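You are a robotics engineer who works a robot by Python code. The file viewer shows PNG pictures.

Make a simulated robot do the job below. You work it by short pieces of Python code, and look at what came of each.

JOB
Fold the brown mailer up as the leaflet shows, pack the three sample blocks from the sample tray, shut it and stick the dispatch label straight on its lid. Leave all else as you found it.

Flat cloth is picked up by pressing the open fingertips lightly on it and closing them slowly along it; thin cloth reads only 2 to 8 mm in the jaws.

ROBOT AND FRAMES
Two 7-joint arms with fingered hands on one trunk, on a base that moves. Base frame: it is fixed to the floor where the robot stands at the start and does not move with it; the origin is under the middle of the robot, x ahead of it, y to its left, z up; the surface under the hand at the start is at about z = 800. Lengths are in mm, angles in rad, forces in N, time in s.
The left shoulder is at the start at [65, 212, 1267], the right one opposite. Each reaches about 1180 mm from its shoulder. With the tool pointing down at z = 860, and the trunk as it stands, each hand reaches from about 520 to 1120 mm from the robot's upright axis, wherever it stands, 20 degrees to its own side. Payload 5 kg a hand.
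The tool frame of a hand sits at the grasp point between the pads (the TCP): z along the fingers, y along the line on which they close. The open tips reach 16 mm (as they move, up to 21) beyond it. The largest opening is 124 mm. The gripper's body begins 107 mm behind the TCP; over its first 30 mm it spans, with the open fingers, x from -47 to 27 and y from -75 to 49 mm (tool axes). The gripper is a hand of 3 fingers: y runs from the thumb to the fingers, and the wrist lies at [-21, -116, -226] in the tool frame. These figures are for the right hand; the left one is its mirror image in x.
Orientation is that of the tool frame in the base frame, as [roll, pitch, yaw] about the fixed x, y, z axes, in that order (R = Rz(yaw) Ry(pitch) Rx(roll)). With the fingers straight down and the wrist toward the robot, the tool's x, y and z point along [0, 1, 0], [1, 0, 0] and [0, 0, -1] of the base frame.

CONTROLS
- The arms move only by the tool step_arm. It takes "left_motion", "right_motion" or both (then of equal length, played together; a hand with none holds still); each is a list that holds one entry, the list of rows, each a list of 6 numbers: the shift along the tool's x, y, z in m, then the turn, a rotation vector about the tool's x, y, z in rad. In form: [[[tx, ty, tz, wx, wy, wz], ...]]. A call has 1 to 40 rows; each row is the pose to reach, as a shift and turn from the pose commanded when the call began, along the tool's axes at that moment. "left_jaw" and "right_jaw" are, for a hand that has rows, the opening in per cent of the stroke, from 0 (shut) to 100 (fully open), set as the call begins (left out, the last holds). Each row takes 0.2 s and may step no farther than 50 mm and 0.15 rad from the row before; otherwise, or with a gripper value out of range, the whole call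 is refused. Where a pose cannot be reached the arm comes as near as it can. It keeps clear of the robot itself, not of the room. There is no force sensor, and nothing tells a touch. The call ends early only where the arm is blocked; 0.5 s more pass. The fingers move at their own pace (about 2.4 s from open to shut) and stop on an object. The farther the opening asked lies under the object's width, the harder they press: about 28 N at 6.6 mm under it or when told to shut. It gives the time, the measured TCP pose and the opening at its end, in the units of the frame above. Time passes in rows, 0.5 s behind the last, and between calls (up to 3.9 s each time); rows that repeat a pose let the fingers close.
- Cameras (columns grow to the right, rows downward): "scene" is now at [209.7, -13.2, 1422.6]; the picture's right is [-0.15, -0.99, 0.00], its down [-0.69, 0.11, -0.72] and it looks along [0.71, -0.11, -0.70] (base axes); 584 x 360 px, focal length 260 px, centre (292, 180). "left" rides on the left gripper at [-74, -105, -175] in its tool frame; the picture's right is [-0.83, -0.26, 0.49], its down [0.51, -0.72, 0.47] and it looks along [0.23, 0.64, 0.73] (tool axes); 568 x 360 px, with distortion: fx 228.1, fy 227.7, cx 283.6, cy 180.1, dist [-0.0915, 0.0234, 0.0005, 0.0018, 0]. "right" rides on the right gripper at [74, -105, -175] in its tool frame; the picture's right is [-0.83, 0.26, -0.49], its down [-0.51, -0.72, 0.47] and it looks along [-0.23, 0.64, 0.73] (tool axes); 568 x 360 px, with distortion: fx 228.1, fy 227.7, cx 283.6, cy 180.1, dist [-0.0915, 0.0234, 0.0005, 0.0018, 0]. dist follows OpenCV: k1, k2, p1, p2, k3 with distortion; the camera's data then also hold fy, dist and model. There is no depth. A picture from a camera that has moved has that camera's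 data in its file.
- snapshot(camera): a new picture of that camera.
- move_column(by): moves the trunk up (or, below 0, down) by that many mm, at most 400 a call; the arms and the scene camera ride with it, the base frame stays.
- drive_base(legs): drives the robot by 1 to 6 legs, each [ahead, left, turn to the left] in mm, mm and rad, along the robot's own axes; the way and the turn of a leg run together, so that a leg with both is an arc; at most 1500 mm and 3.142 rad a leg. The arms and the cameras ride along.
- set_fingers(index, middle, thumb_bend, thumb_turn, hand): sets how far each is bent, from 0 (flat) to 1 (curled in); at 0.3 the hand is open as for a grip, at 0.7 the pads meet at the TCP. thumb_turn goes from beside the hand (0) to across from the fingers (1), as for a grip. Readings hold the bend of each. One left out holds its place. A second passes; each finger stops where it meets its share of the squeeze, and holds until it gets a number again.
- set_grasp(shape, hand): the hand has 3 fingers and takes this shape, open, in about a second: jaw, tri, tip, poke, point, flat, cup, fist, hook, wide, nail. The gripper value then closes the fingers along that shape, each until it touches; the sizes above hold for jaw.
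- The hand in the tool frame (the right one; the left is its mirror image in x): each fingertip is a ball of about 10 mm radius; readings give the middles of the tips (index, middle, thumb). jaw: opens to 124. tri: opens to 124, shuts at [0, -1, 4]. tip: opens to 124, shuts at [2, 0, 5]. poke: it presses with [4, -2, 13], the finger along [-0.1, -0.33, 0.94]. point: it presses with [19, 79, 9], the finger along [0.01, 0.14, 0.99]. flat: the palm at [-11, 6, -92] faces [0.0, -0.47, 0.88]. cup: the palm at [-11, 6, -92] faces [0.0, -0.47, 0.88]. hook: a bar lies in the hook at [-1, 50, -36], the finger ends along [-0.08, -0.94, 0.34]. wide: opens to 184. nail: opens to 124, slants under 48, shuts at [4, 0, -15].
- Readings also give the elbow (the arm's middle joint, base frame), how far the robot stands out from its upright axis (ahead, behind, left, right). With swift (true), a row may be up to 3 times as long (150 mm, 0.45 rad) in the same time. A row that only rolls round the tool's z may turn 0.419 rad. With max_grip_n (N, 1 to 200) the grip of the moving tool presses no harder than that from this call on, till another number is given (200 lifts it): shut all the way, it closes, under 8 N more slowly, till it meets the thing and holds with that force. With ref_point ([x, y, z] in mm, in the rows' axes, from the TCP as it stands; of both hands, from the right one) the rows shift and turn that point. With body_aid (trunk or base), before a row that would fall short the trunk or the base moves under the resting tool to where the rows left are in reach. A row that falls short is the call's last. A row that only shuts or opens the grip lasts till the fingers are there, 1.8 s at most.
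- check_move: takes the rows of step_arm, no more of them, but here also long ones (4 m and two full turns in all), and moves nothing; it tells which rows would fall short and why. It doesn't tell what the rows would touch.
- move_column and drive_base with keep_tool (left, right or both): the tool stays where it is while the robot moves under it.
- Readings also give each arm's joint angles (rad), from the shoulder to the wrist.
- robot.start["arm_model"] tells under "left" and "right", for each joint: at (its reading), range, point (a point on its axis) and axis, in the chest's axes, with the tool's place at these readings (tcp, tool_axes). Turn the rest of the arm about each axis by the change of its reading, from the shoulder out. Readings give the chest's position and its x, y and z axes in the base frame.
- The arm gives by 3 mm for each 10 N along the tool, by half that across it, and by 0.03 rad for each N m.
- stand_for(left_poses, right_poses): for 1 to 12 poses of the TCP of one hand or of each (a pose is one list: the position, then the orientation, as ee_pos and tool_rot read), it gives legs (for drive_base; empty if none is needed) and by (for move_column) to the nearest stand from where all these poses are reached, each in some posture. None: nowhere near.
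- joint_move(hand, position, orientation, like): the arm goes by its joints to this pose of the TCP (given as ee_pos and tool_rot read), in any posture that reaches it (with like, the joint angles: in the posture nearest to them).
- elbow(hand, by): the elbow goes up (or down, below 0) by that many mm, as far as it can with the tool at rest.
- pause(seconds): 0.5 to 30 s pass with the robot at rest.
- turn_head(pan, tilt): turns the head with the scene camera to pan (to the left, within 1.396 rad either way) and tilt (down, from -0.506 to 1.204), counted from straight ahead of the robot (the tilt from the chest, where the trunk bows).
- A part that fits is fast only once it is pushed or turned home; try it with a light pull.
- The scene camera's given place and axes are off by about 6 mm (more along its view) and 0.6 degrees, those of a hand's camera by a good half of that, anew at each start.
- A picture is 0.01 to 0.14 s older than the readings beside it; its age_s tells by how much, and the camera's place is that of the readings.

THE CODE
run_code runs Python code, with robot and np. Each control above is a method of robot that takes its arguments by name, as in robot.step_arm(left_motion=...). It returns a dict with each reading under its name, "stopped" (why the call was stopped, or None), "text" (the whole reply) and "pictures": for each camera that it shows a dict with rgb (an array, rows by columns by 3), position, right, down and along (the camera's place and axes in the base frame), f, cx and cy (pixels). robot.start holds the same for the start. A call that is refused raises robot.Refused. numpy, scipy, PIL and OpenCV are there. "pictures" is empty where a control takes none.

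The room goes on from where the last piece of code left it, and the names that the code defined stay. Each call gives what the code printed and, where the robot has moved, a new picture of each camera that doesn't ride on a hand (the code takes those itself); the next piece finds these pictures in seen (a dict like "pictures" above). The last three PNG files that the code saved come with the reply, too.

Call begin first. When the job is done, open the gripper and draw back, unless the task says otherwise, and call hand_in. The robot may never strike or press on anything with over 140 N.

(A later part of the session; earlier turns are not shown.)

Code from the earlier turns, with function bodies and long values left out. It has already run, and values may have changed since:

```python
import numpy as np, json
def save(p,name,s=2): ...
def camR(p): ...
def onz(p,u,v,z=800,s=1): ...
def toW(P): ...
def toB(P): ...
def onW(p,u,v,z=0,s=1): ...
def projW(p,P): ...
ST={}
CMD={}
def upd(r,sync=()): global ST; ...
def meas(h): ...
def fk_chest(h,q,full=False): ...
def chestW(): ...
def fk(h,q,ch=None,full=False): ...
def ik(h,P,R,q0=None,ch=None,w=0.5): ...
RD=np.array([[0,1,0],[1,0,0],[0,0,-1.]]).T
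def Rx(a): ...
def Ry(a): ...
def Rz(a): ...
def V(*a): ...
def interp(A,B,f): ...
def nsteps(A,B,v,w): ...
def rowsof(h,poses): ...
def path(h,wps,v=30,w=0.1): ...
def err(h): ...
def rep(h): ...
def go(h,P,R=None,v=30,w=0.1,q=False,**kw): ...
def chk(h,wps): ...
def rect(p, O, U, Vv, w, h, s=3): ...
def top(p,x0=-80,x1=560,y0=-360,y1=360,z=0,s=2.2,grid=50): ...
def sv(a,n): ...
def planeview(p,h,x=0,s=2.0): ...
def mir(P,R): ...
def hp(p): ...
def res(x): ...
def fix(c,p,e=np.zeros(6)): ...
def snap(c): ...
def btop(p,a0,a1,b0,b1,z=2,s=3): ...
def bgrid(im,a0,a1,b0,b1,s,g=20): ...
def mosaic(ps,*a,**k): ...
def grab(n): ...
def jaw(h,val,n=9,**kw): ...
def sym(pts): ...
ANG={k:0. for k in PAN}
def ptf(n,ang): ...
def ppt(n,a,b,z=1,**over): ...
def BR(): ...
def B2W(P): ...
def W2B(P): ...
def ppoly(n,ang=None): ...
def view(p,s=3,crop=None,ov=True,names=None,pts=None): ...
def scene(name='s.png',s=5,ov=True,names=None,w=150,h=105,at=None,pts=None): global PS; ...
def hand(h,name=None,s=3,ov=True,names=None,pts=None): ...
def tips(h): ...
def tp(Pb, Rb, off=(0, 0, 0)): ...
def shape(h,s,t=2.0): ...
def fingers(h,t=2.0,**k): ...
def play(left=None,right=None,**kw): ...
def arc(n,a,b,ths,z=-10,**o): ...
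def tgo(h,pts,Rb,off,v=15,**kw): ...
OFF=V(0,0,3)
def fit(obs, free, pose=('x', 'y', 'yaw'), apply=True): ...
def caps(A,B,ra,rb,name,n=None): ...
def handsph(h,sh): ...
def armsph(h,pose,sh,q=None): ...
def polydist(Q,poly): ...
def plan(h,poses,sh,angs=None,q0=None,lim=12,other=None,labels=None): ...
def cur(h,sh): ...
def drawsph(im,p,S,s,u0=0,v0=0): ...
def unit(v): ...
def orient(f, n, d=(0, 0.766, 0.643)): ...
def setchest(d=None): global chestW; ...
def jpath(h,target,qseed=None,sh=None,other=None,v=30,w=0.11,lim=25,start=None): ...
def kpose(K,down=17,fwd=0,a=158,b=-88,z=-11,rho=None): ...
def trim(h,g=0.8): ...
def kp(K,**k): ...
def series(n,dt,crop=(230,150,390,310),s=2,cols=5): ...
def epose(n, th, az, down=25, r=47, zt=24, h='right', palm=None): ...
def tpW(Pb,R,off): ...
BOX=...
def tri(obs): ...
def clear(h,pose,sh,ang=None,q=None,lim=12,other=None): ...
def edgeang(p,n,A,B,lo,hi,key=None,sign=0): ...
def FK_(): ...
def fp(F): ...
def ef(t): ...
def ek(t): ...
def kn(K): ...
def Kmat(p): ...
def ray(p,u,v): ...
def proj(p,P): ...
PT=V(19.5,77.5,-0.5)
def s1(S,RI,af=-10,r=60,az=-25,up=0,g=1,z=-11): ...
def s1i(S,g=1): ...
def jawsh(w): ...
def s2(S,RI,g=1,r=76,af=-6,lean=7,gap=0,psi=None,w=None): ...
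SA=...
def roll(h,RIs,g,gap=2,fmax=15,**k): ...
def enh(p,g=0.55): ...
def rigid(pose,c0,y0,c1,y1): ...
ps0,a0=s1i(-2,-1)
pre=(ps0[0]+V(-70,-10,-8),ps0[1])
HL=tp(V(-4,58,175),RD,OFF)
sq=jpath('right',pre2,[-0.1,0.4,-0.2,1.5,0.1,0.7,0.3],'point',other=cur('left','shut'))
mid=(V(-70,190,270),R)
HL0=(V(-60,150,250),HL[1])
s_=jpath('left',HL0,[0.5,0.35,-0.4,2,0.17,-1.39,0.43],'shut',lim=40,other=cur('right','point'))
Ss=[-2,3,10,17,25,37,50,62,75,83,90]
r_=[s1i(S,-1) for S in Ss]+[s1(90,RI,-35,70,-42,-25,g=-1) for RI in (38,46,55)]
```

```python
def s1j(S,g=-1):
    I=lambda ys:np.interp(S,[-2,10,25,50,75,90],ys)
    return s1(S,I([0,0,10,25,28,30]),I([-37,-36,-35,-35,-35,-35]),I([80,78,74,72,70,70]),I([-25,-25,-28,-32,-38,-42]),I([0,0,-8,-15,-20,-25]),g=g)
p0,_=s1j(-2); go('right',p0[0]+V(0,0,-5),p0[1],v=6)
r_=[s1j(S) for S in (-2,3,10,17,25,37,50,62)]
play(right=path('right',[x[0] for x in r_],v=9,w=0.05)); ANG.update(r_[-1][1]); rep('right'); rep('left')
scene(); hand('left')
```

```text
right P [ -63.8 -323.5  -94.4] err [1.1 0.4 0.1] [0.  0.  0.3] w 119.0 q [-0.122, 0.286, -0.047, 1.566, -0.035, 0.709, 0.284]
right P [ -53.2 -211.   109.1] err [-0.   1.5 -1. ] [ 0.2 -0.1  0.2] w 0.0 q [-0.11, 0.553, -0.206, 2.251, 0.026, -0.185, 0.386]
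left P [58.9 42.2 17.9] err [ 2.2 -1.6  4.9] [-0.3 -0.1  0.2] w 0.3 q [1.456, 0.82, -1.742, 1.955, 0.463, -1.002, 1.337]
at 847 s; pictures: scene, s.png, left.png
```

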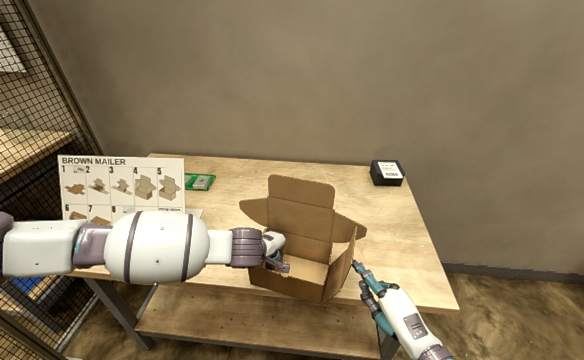

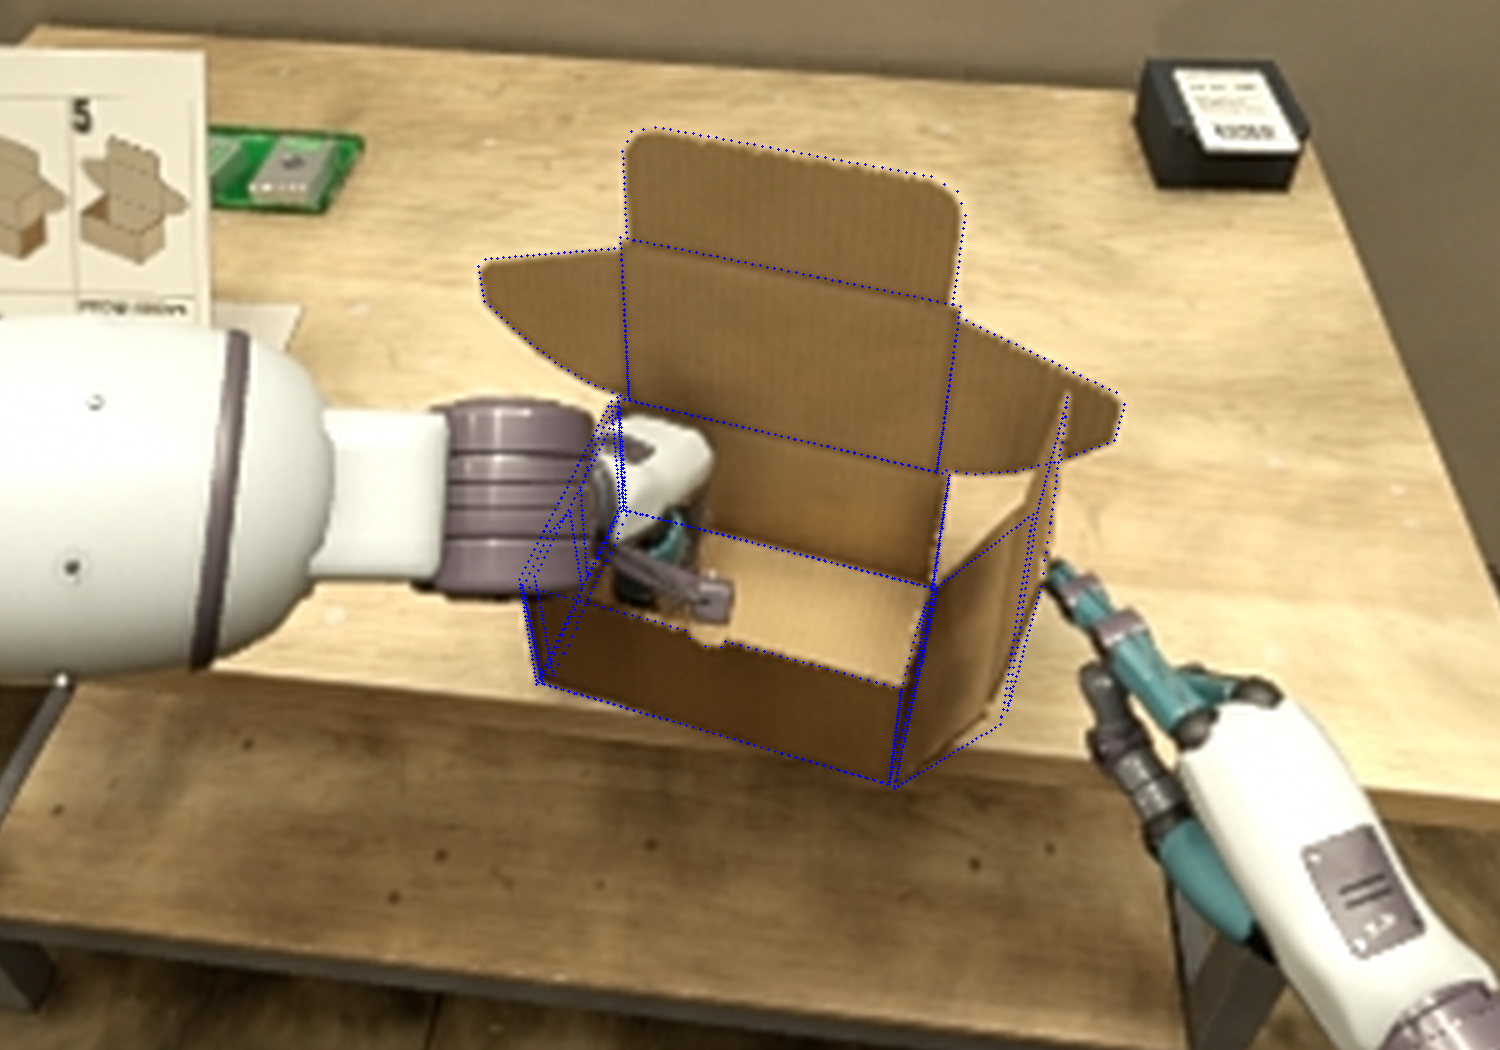

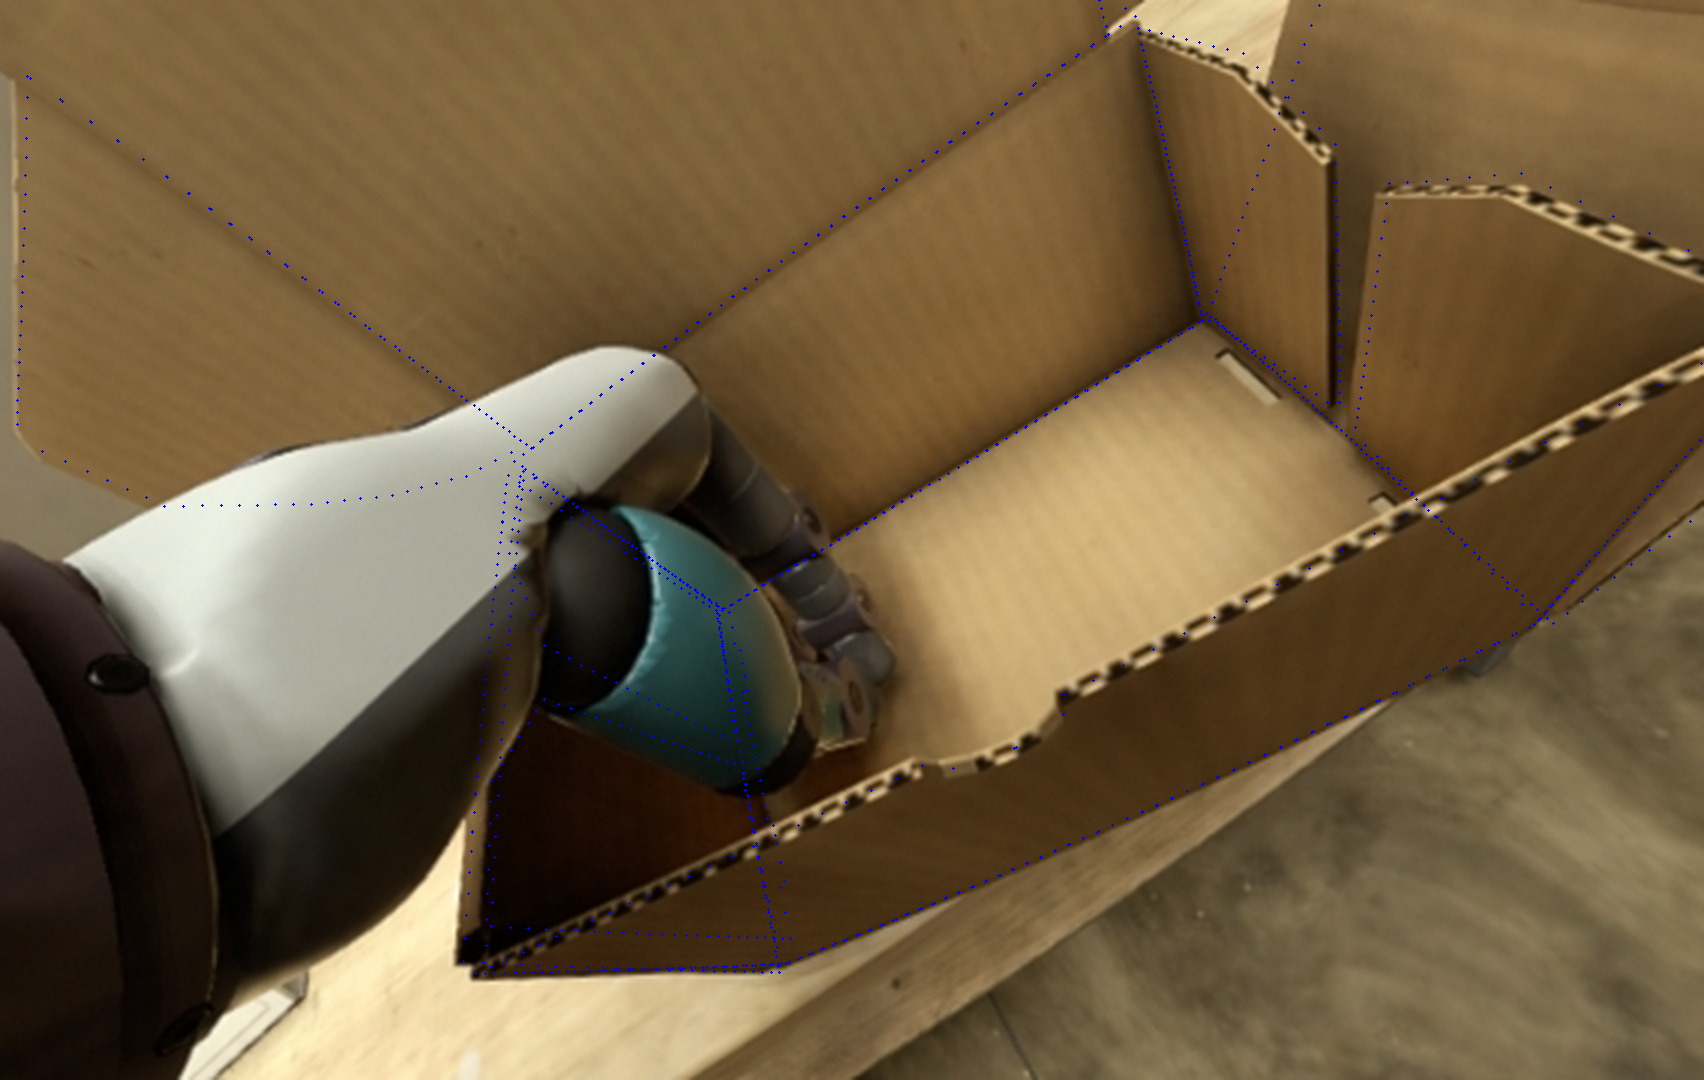

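```python
r_=[s1j(S) for S in (70,76,83,90)]+[s1(90,RI,-35,70,-42,-25,g=-1) for RI in (38,46,55)]
play(right=path('right',[x[0] for x in r_],v=8,w=0.05)); ANG.update(r_[-1][1]); rep('right'); rep('left')
scene(); hand('left')
# plan stage 2
st=[s2(S,RI,g=-1,psi=psi,w=w) for S,RI,psi,w in SA]
st+=[s2(90,RI,g=-1,gap=2) for RI in (88,100,115,130,145,160,170,180)]
print([(round(x[2]),round(x[3])) for x in st])
q=np.array([2.0,0.6,-2.0,1.8,0.5,0.5,1.0])
qs=[]
for seed in ([0.5,0.35,-0.4,2,0.17,-1.39,0.43],[0.1,0.5,-0.5,2.2,0.1,-0.5,0.3],[1.2,1.0,-1.5,2,0,0,1],[2.0,0.6,-2.3,1.8,-0.5,0.3,1.6]):
    q,e=ik('right',*st[0][0],q0=np.array(seed)); print(e,q.round(2)); qs.append(q)
```

```text
right P [ -32.1 -103.6  109.1] err [0.5 1.  1.3] [ 0.3 -0.3 -0.1] w 0.0 q [0.15, 0.546, -0.471, 2.241, 0.049, -0.457, 0.37]
left P [58.8 42.3 17.9] err [ 2.1 -1.6  4.9] [-0.3 -0.1  0.2] w 0.3 q [1.457, 0.822, -1.74, 1.957, 0.463, -1.004, 1.335]
[(122, 62), (122, 62), (122, 62), (122, 61), (122, 61), (122, 60), (122, 59), (122, 58), (122, 56), (122, 54), (122, 52), (122, 50), (122, 48), (114, 45), (104, 39), (90, 32), (74, 24), (57, 17), (38, 10), (25, 5), (12, 0)]
0.003907055121779522 [ 0.5  0.   0.5  1.5  1.7 -1.9 -1.5]
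0.004320342573275557 [ 0.6  0.9 -0.8  1.5 -0.2  1.1  1. ]
0.0025697355227191376 [ 1.   1.1 -1.4  1.5  0.1  1.1  0.7]
0.0034578418973244904 [ 1.3  1.1 -1.8  1.5  0.4  1.1  0.5]
at 852 s; pictures: scene, s.png, left.png
```

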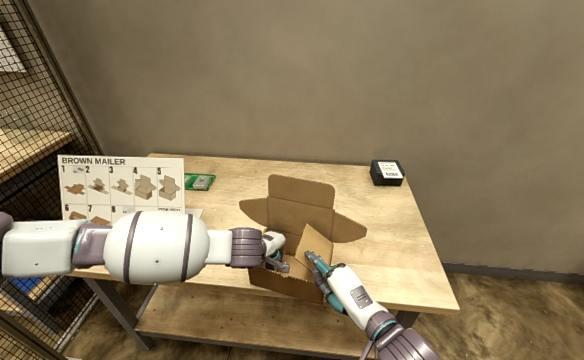

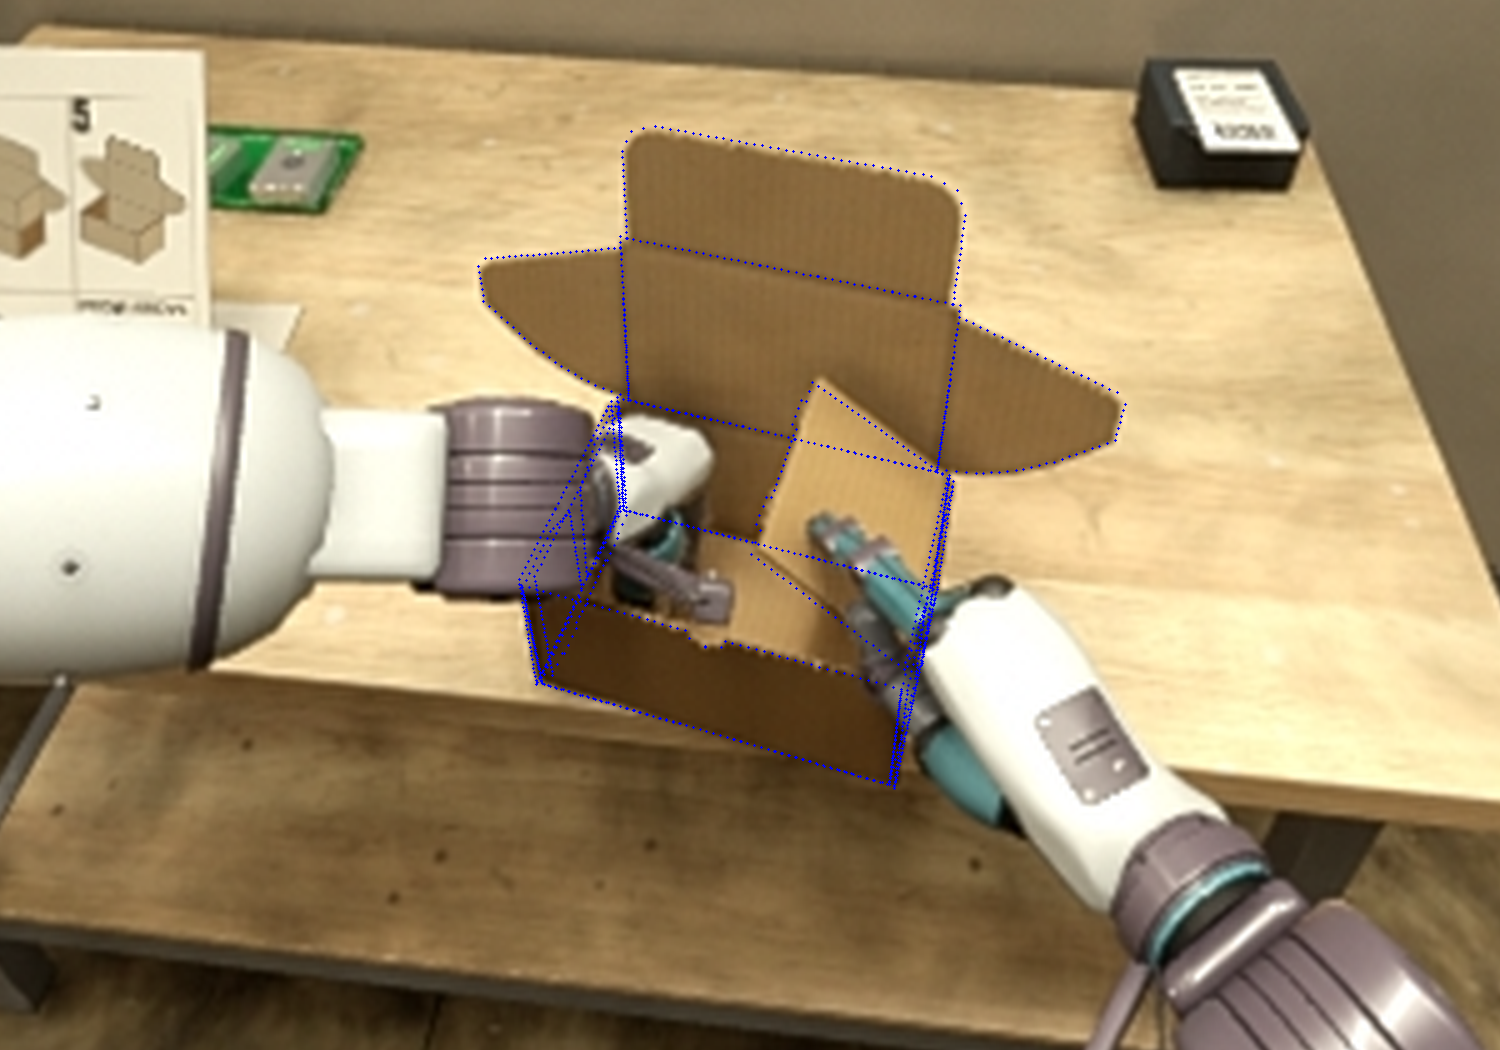

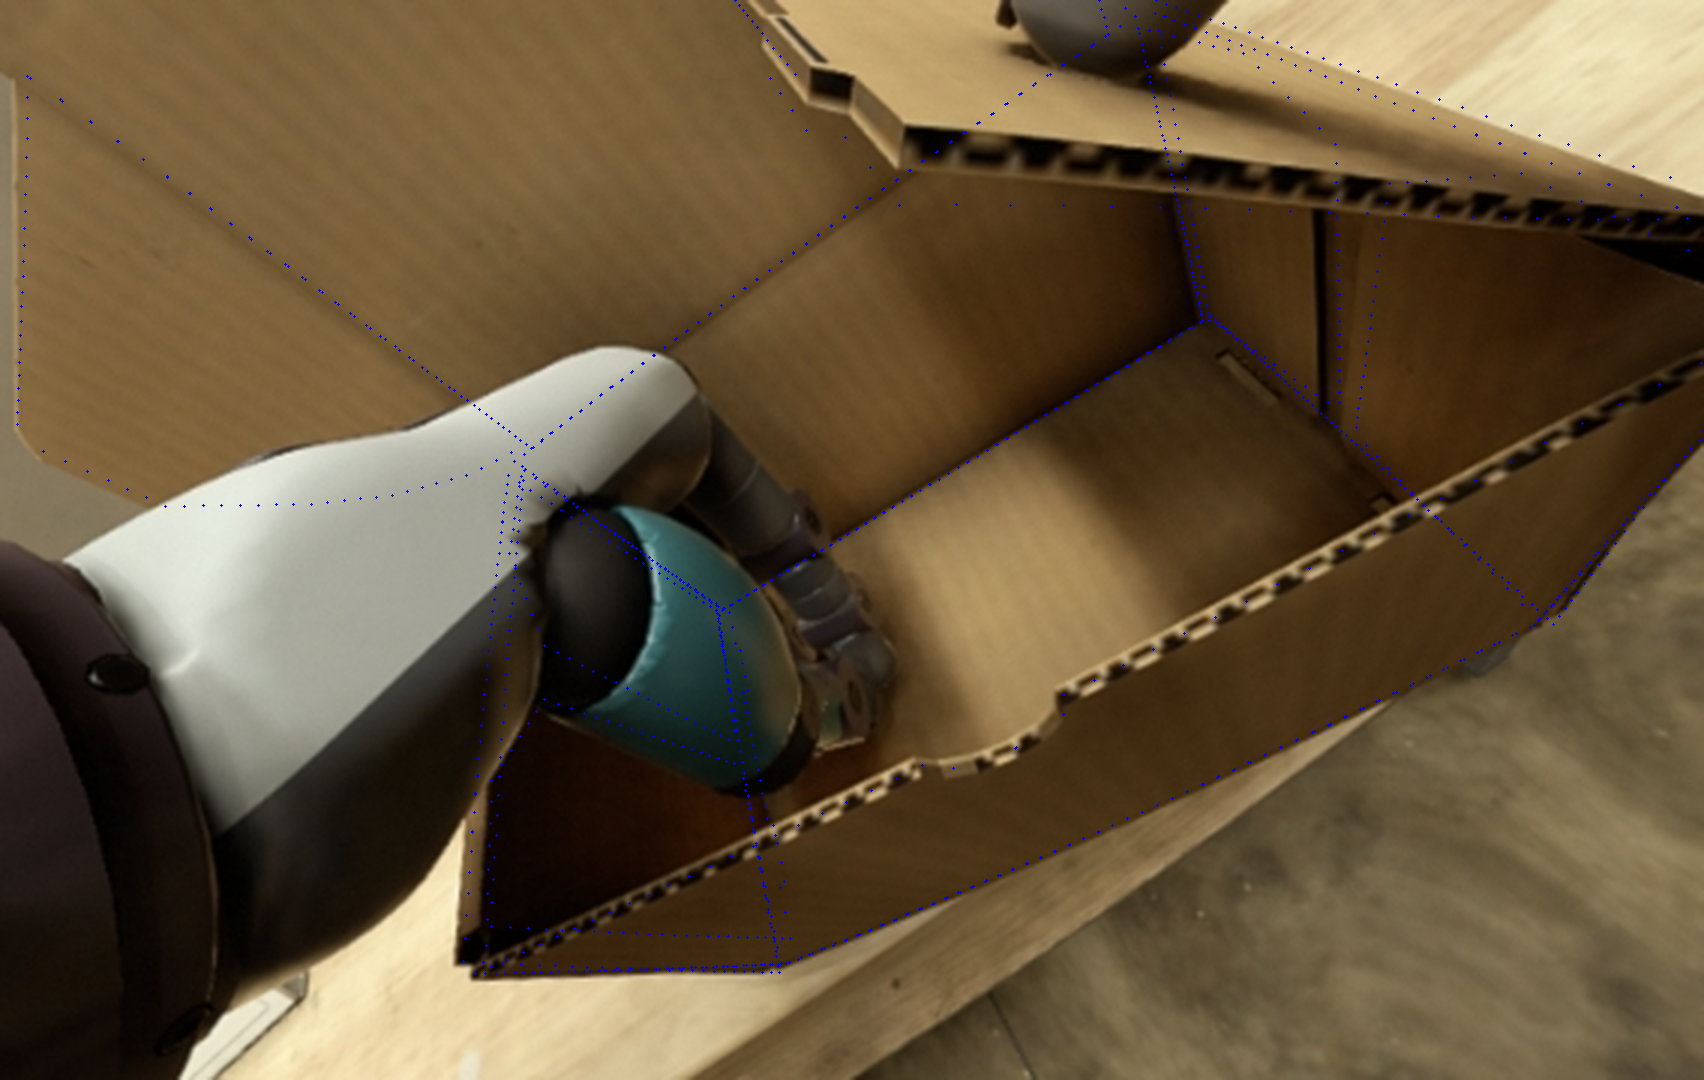

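```python
r_=[s1(90,RI,-35,70,-42,-25,g=-1) for RI in (46,38)]+[s1j(S) for S in (90,83,75,62,50,40)]
play(right=path('right',[x[0] for x in r_],v=14,w=0.07))
go('right',CMD['right'][0]+V(-40,-70,20),CMD['right'][1],v=25)
shape('right','jaw',2)
ANG.update(Sr=53,Rr=11,Ir=11)
scene(); hand('right')
q=plan('right',[x[0] for x in st],'jaw',[x[1] for x in st],q0=qs[1],other=cur('left','shut'),lim=10)
```

```text
right P [-102.9 -342.4   87.7] err [0.4 1.4 2.6] [ 0.1 -0.2 -0. ] w 118.9 q [-0.37, 0.581, 0.066, 2.171, 0.044, 0.162, 0.45]
right jaw [0.3, 0.3, 0.3, 0.97] [[8.6, 70.5, 4.5], [-15.5, 70.6, 4.9], [0.5, -72.4, 2.4]]
0 e0 [ 0.6  1.  -0.8  1.5 -0.2  1.1  1. ] el [-414. -657.  263.] Ir/mid3:-1 Ir/idx3:2
1 e0 [ 0.7  0.9 -0.8  1.6 -0.2  1.   1. ] el [-408. -655.  263.] Ir/mid3:0 Ir/idx3:2
2 e0 [ 0.7  0.9 -0.8  1.6 -0.2  1.   1. ] el [-400. -649.  259.] Ir/mid3:0 Ir/idx3:2
3 e0 [ 0.7  0.9 -0.8  1.6 -0.3  0.9  1. ] el [-391. -643.  257.] Ir/mid3:0 Ir/idx3:1
4 e0 [ 0.7  0.9 -0.9  1.6 -0.3  0.9  1. ] el [-380. -633.  250.] Ir/idx3:1 Ir/mid3:1
5 e0 [ 0.8  0.9 -0.9  1.7 -0.3  0.8  1.1] el [-370. -625.  246.] Ir/idx3:1 Ir/mid3:1
6 e0 [ 0.8  0.8 -0.9  1.7 -0.3  0.8  1.1] el [-361. -618.  243.] Ir/idx3:1 Ir/mid3:1
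7 e0 [ 0.8  0.8 -0.9  1.7 -0.4  0.8  1.1] el [-356. -614.  242.] Ir/idx3:0 Ir/mid3:2
8 e0 [ 0.8  0.8 -1.   1.7 -0.4  0.7  1.1] el [-350. -614.  246.] Ir/idx3:0 Ir/mid3:2
9 e0 [ 0.8  0.8 -1.   1.7 -0.4  0.7  1.1] el [-345. -614.  249.] Ir/idx3:0 Ir/mid3:2
10 e0 [ 0.9  0.8 -1.   1.7 -0.4  0.7  1.2] el [-339. -613.  253.] Ir/idx3:0 Ir/mid3:2
11 e0 [ 0.9  0.8 -1.1  1.7 -0.5  0.6  1.2] el [-334. -613.  256.] Ir/idx3:0 Ir/mid3:2 Sr/th3:9 eKr/th3:9
12 e0 [ 0.9  0.8 -1.1  1.7 -0.5  0.6  1.2] el [-329. -613.  260.] Ir/idx3:-1 Ir/mid3:2 eKr/th3:8 Sr/th3:9
13 e0 [ 0.9  0.8 -1.1  1.7 -0.5  0.6  1.3] el [-320. -615.  269.] Ir/idx3:2 Ir/mid3:5 Sr/th3:7 eKr/th3:7 eFr/th3:9
14 e0 [ 1.   0.9 -1.3  1.7 -0.6  0.5  1.4] el [-301. -622.  296.] Ir/idx3:6 Ir/mid3:9 OTHER:th1/idx3:36
15 e0 [ 1.2  0.9 -1.5  1.8 -0.8  0.4  1.6] el [-271. -626.  337.] OTHER:th1/idx3:37
16 e0 [ 1.4  0.9 -1.7  1.8 -0.9  0.3  1.8] el [-232. -621.  393.] table/th3:9
17 e0 [ 1.7  0.8 -2.1  1.8 -0.9  0.1  2. ] el [-184. -595.  469.] table/th3:10
18 e0 [ 1.9  0.6 -2.4  1.9 -0.8  0.   2.1] el [-140. -545.  546.] 
19 e0 [ 2.   0.5 -2.5  1.9 -0.8 -0.   2.1] el [-119. -503.  588.] 
20 e0 [ 2.1  0.5 -2.5  1.9  0.6 -0.1  0.8] el [-114. -489.  599.]
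at 859 s; pictures: scene, s.png, right.png
```

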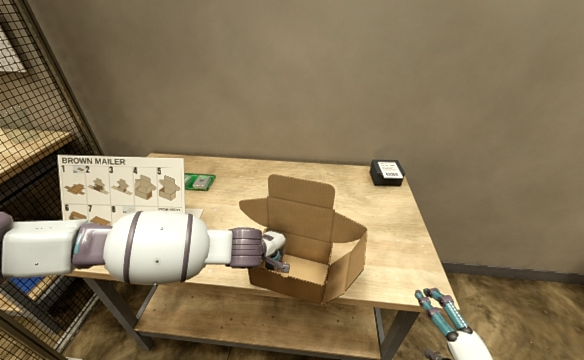

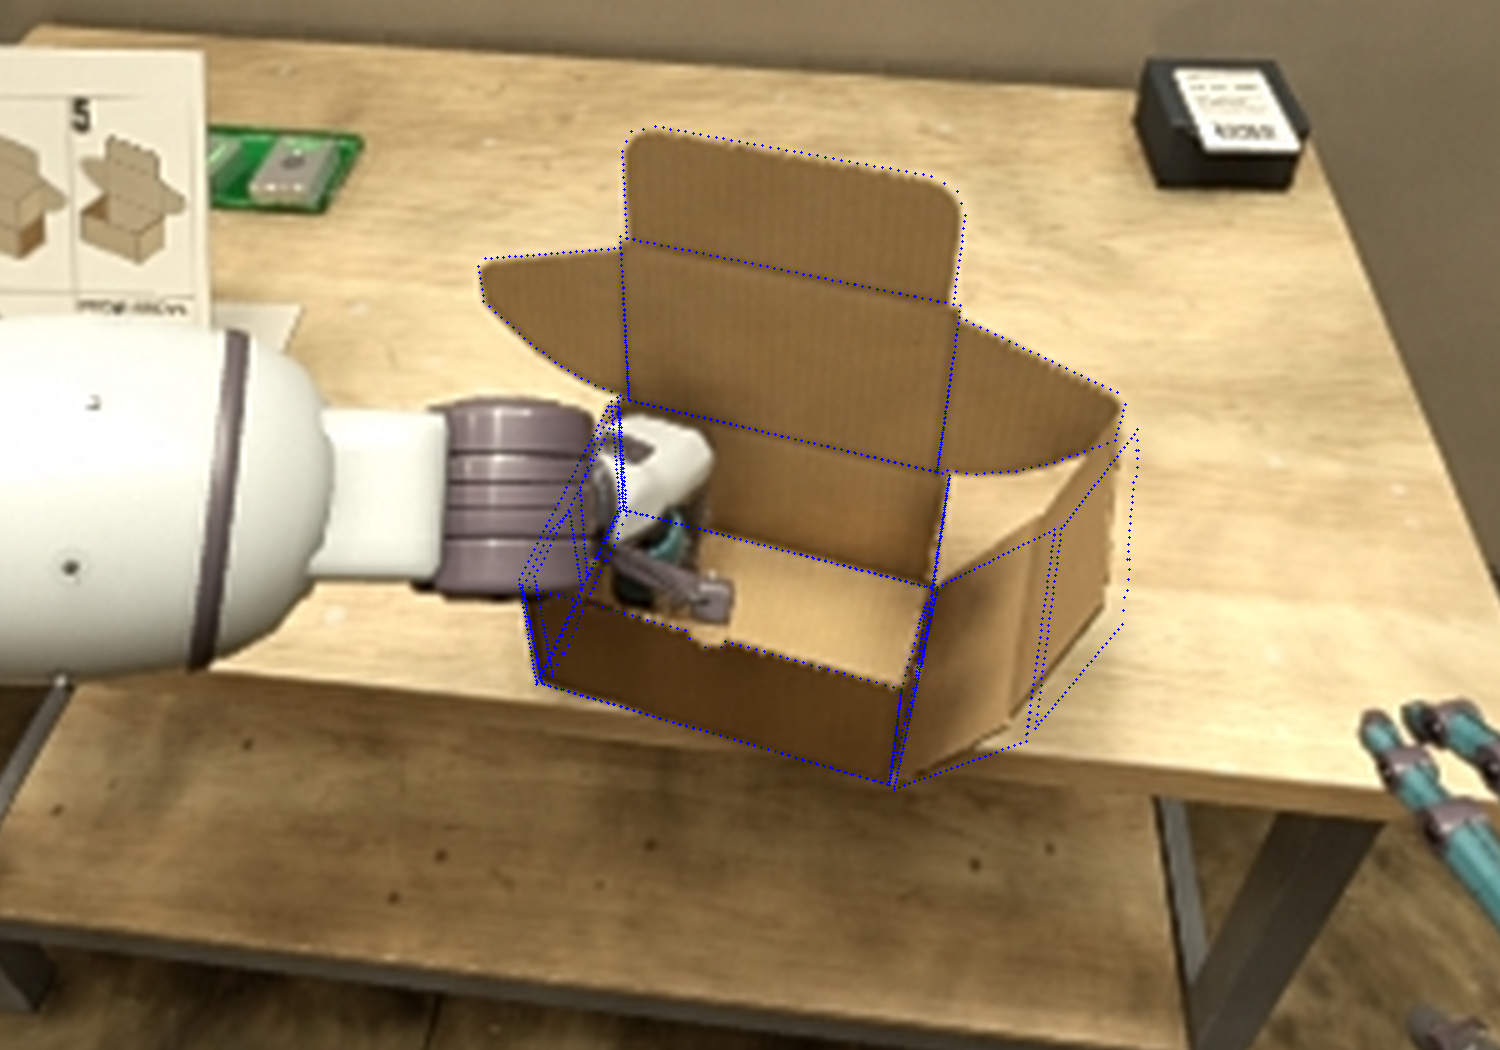

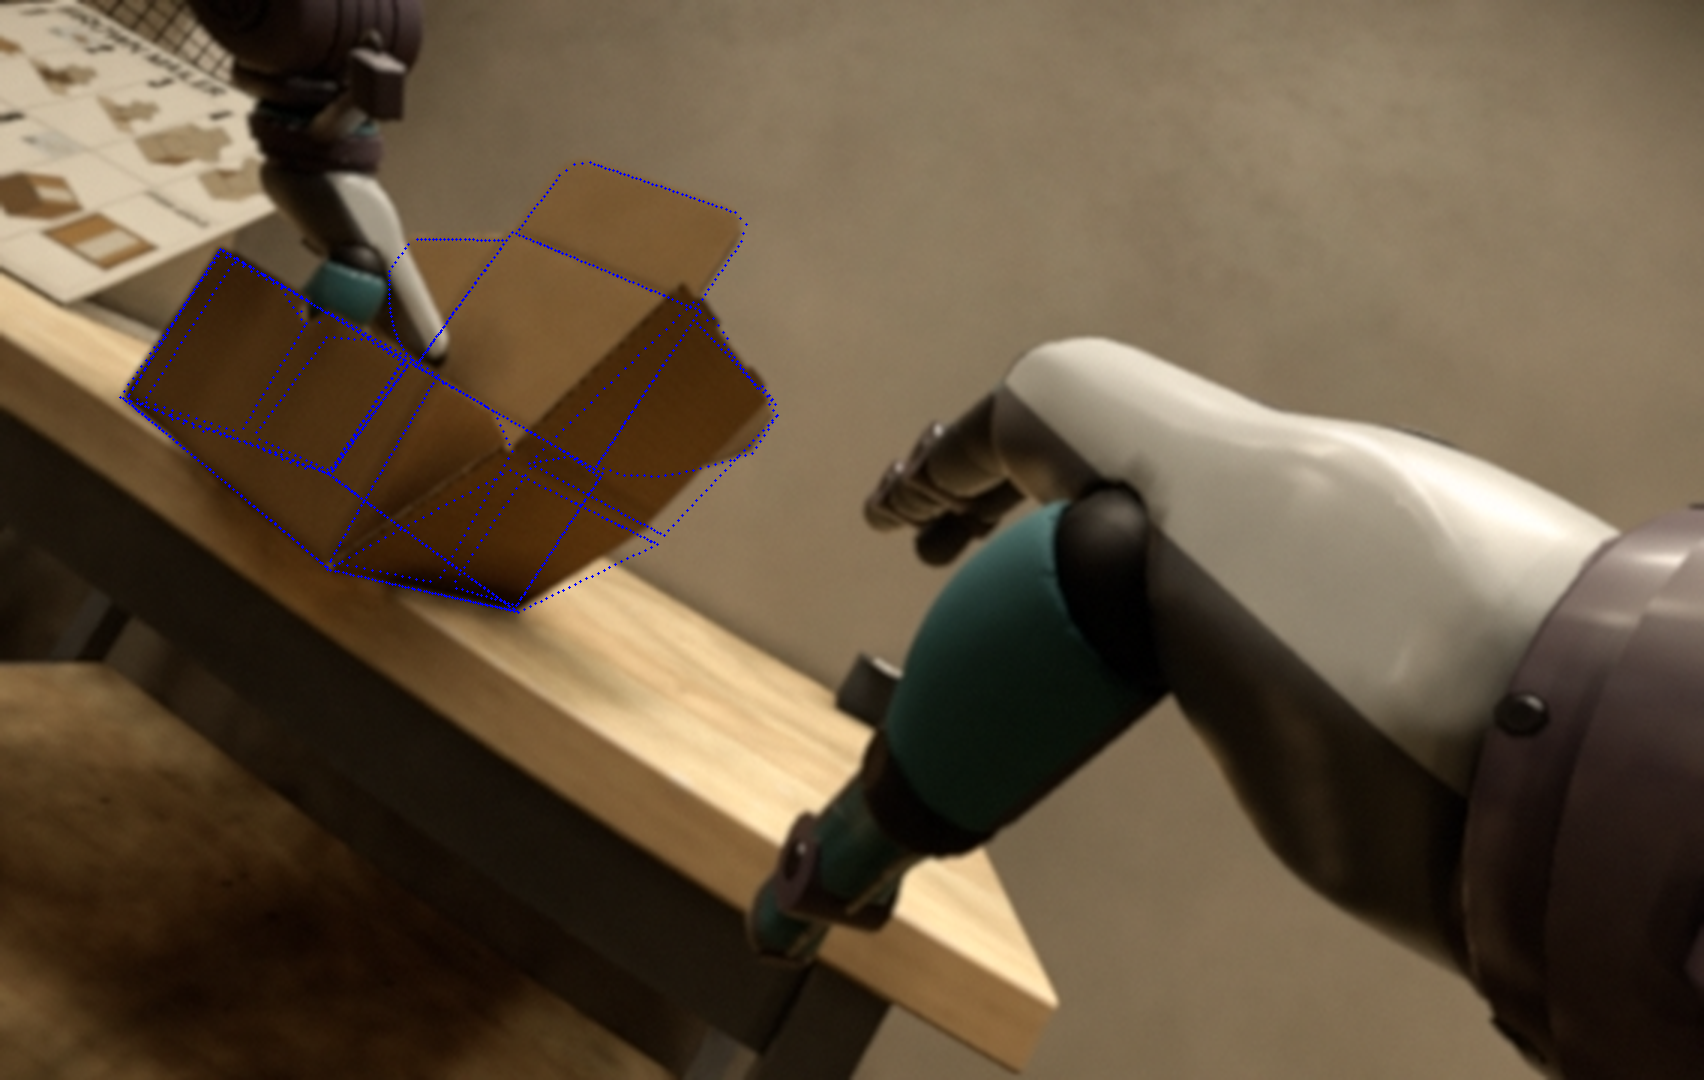

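```python
ANG.update(Sr=62,Rr=10,Ir=10)
preR=(st[0][0][0]+Rz(BOX['yaw'])@V(0,-25,25),st[0][0][1])
sq=jpath('right',preR,qs[1],'jaw',other=cur('left','shut'),lim=25)
chk('right',sq)
```

```text
6 / 11 [ -20. -232.  112.] Ir/idx3:17 Ir/mid3:25
jpath 11 rows [-0.4  0.6  0.1  2.2  0.   0.2  0.4] -> [ 0.6  1.  -0.8  1.5 -0.2  1.1  1. ]
every row is in reach
right fingertips at the last pose, as now bent (base frame): [[756.0, 296.0, 971.0], [757.0, 271.0, 973.0], [688.0, 271.0, 847.0]]
at 859 s; pictures: scene
```

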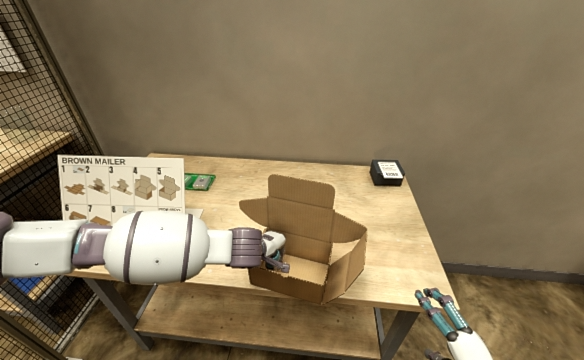

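```python
go('right',CMD['right'][0]+V(0,-50,15),CMD['right'][1],v=25)
sq=jpath('right',preR,qs[1],'jaw',other=cur('left','shut'),lim=25)
play(right=sq); go('right',*st[0][0],v=10); trim('right'); rep('right'); print(tips('right'))
chk('right',[x[0] for x in st[1:]])
scene()
```

```text
right P [-100.7 -392.6  103.2] err [2.5 1.2 3.1] [ 0.1 -0.1 -0. ] w 123.9 q [-0.415, 0.66, 0.155, 2.154, 0.094, 0.208, 0.506]
jpath 11 rows [-0.4  0.7  0.2  2.1  0.1  0.2  0.5] -> [ 0.6  1.  -0.8  1.5 -0.2  1.1  1. ]
right P [  -1.2 -270.5   85.1] err [ 0.2  0.1 -0.3] [-0.2 -0.2  0. ] w 123.9 q [0.59, 0.922, -0.719, 1.511, -0.283, 1.114, 1.005]
right P [  -1.6 -270.6   85.4] err [-0.2  0.1 -0. ] [0.3 0.4 0.1] w 123.9 q [0.59, 0.922, -0.719, 1.51, -0.276, 1.115, 1.012]
[[ -18.2 -227.   144.3]
 [   5.7 -226.5  146.9]
 [   4.2 -295.4   20.6]]
every row is in reach
right fingertips at the last pose, as now bent (base frame): [[974.0, 298.0, 829.0], [974.0, 273.0, 831.0], [831.0, 288.0, 832.0]]
at 865 s; pictures: scene, s.png
```

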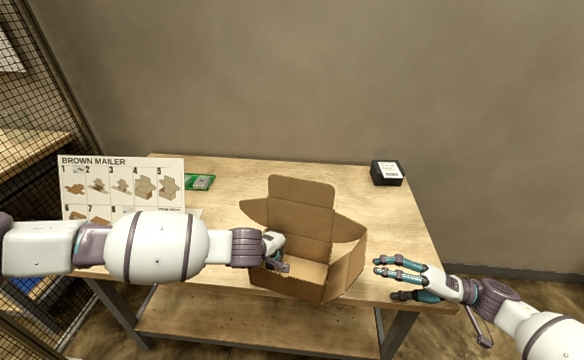

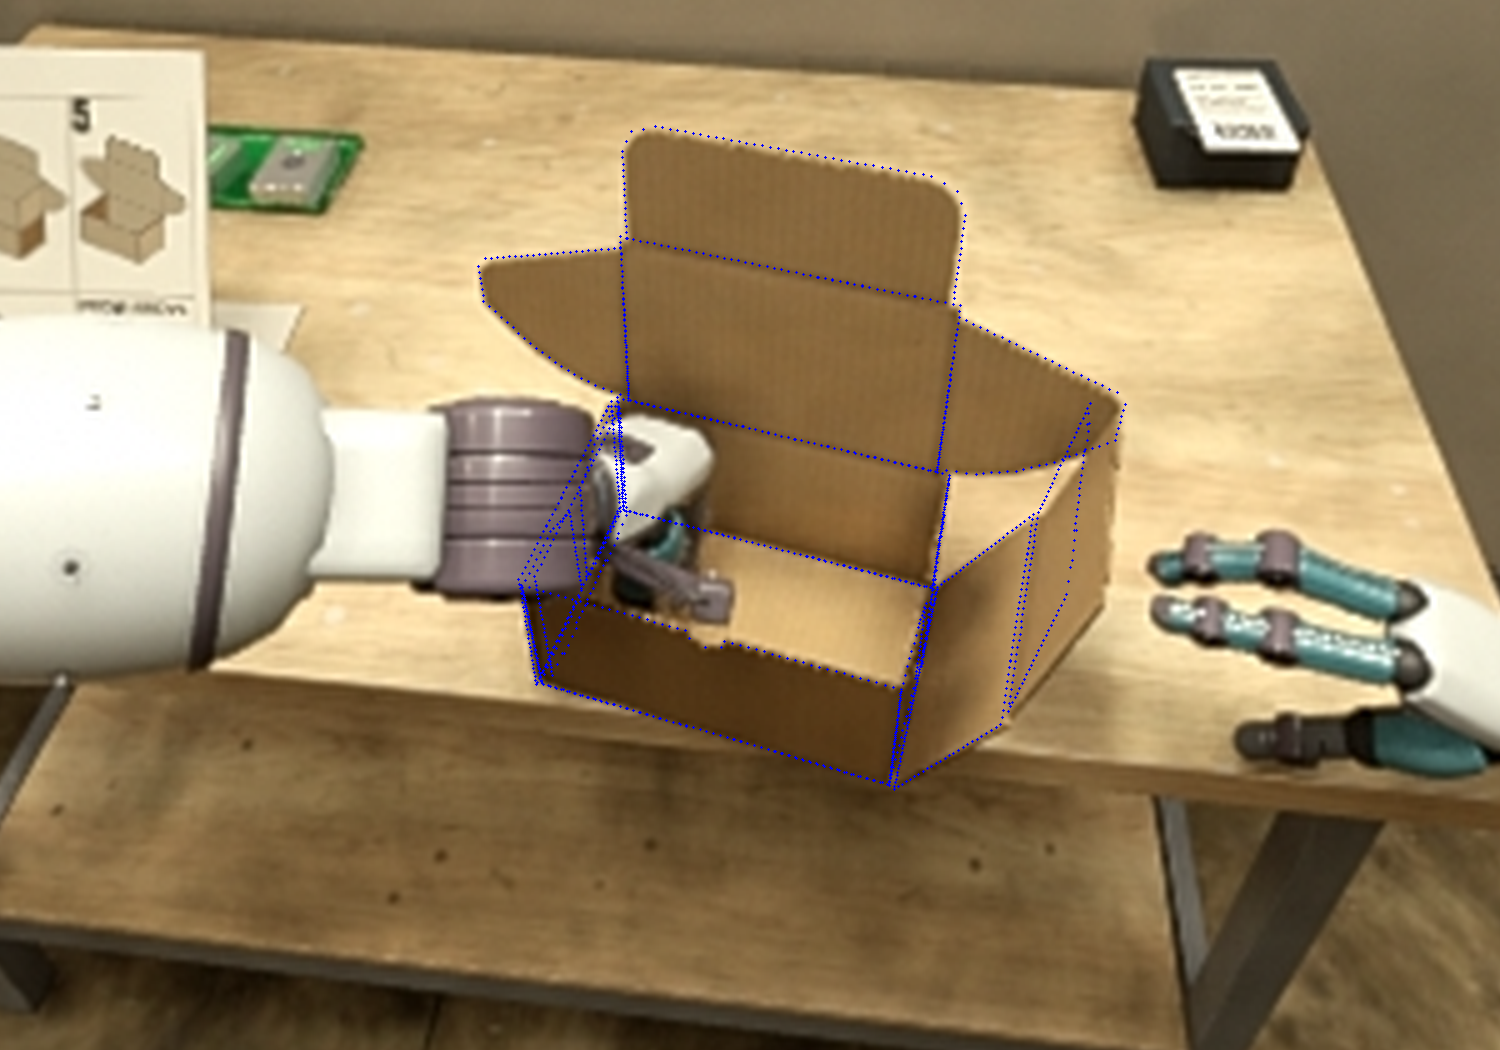

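```python
play(right=path('right',[x[0] for x in st[1:13]],v=7,w=0.04)); ANG.update(st[12][1]); rep('right'); print(tips('right').round().tolist())
roll('right',[88,94,100,107,115],-1)
rep('left'); scene(); hand('left')
```

```text
right P [ 32.3 -92.2  86.7] err [ 1.1 -0.6  2.3] [ 0.1 -0.1 -0.3] w 123.2 q [0.848, 0.812, -1.012, 1.695, -0.576, 0.621, 1.279]
[[-17.0, -32.0, 136.0], [7.0, -32.0, 139.0], [3.0, -129.0, 32.0]]
88 w 114 116.0 [[-17.0, -31.0, 119.0], [4.0, -29.0, 126.0], [1.0, -124.0, 30.0]] [-0.4 -0.9  1.7]
94 w 109 115.5 [[-17.0, -25.0, 116.0], [6.0, -26.0, 119.0], [1.0, -120.0, 32.0]] [ 0.2 -0.   1.8]
100 w 104 111.0 [[-17.0, -25.0, 106.0], [7.0, -24.0, 110.0], [-1.0, -119.0, 31.0]] [0.6 0.7 2.1]
107 w 97 109.9 [[-18.0, -26.0, 93.0], [6.0, -24.0, 100.0], [-2.0, -122.0, 28.0]] [-0.2 -0.3  0.3]
115 w 90 109.9 [[-18.0, -25.0, 85.0], [6.0, -23.0, 93.0], [-3.0, -126.0, 28.0]] [-0.3 -0.7  2.1]
left P [58.4 42.9 18.4] err [ 1.6 -1.   5.4] [-0.4 -0.1  0.1] w 0.3 q [1.457, 0.82, -1.74, 1.957, 0.463, -1.004, 1.335]
at 878 s; pictures: scene, s.png, left.png
```

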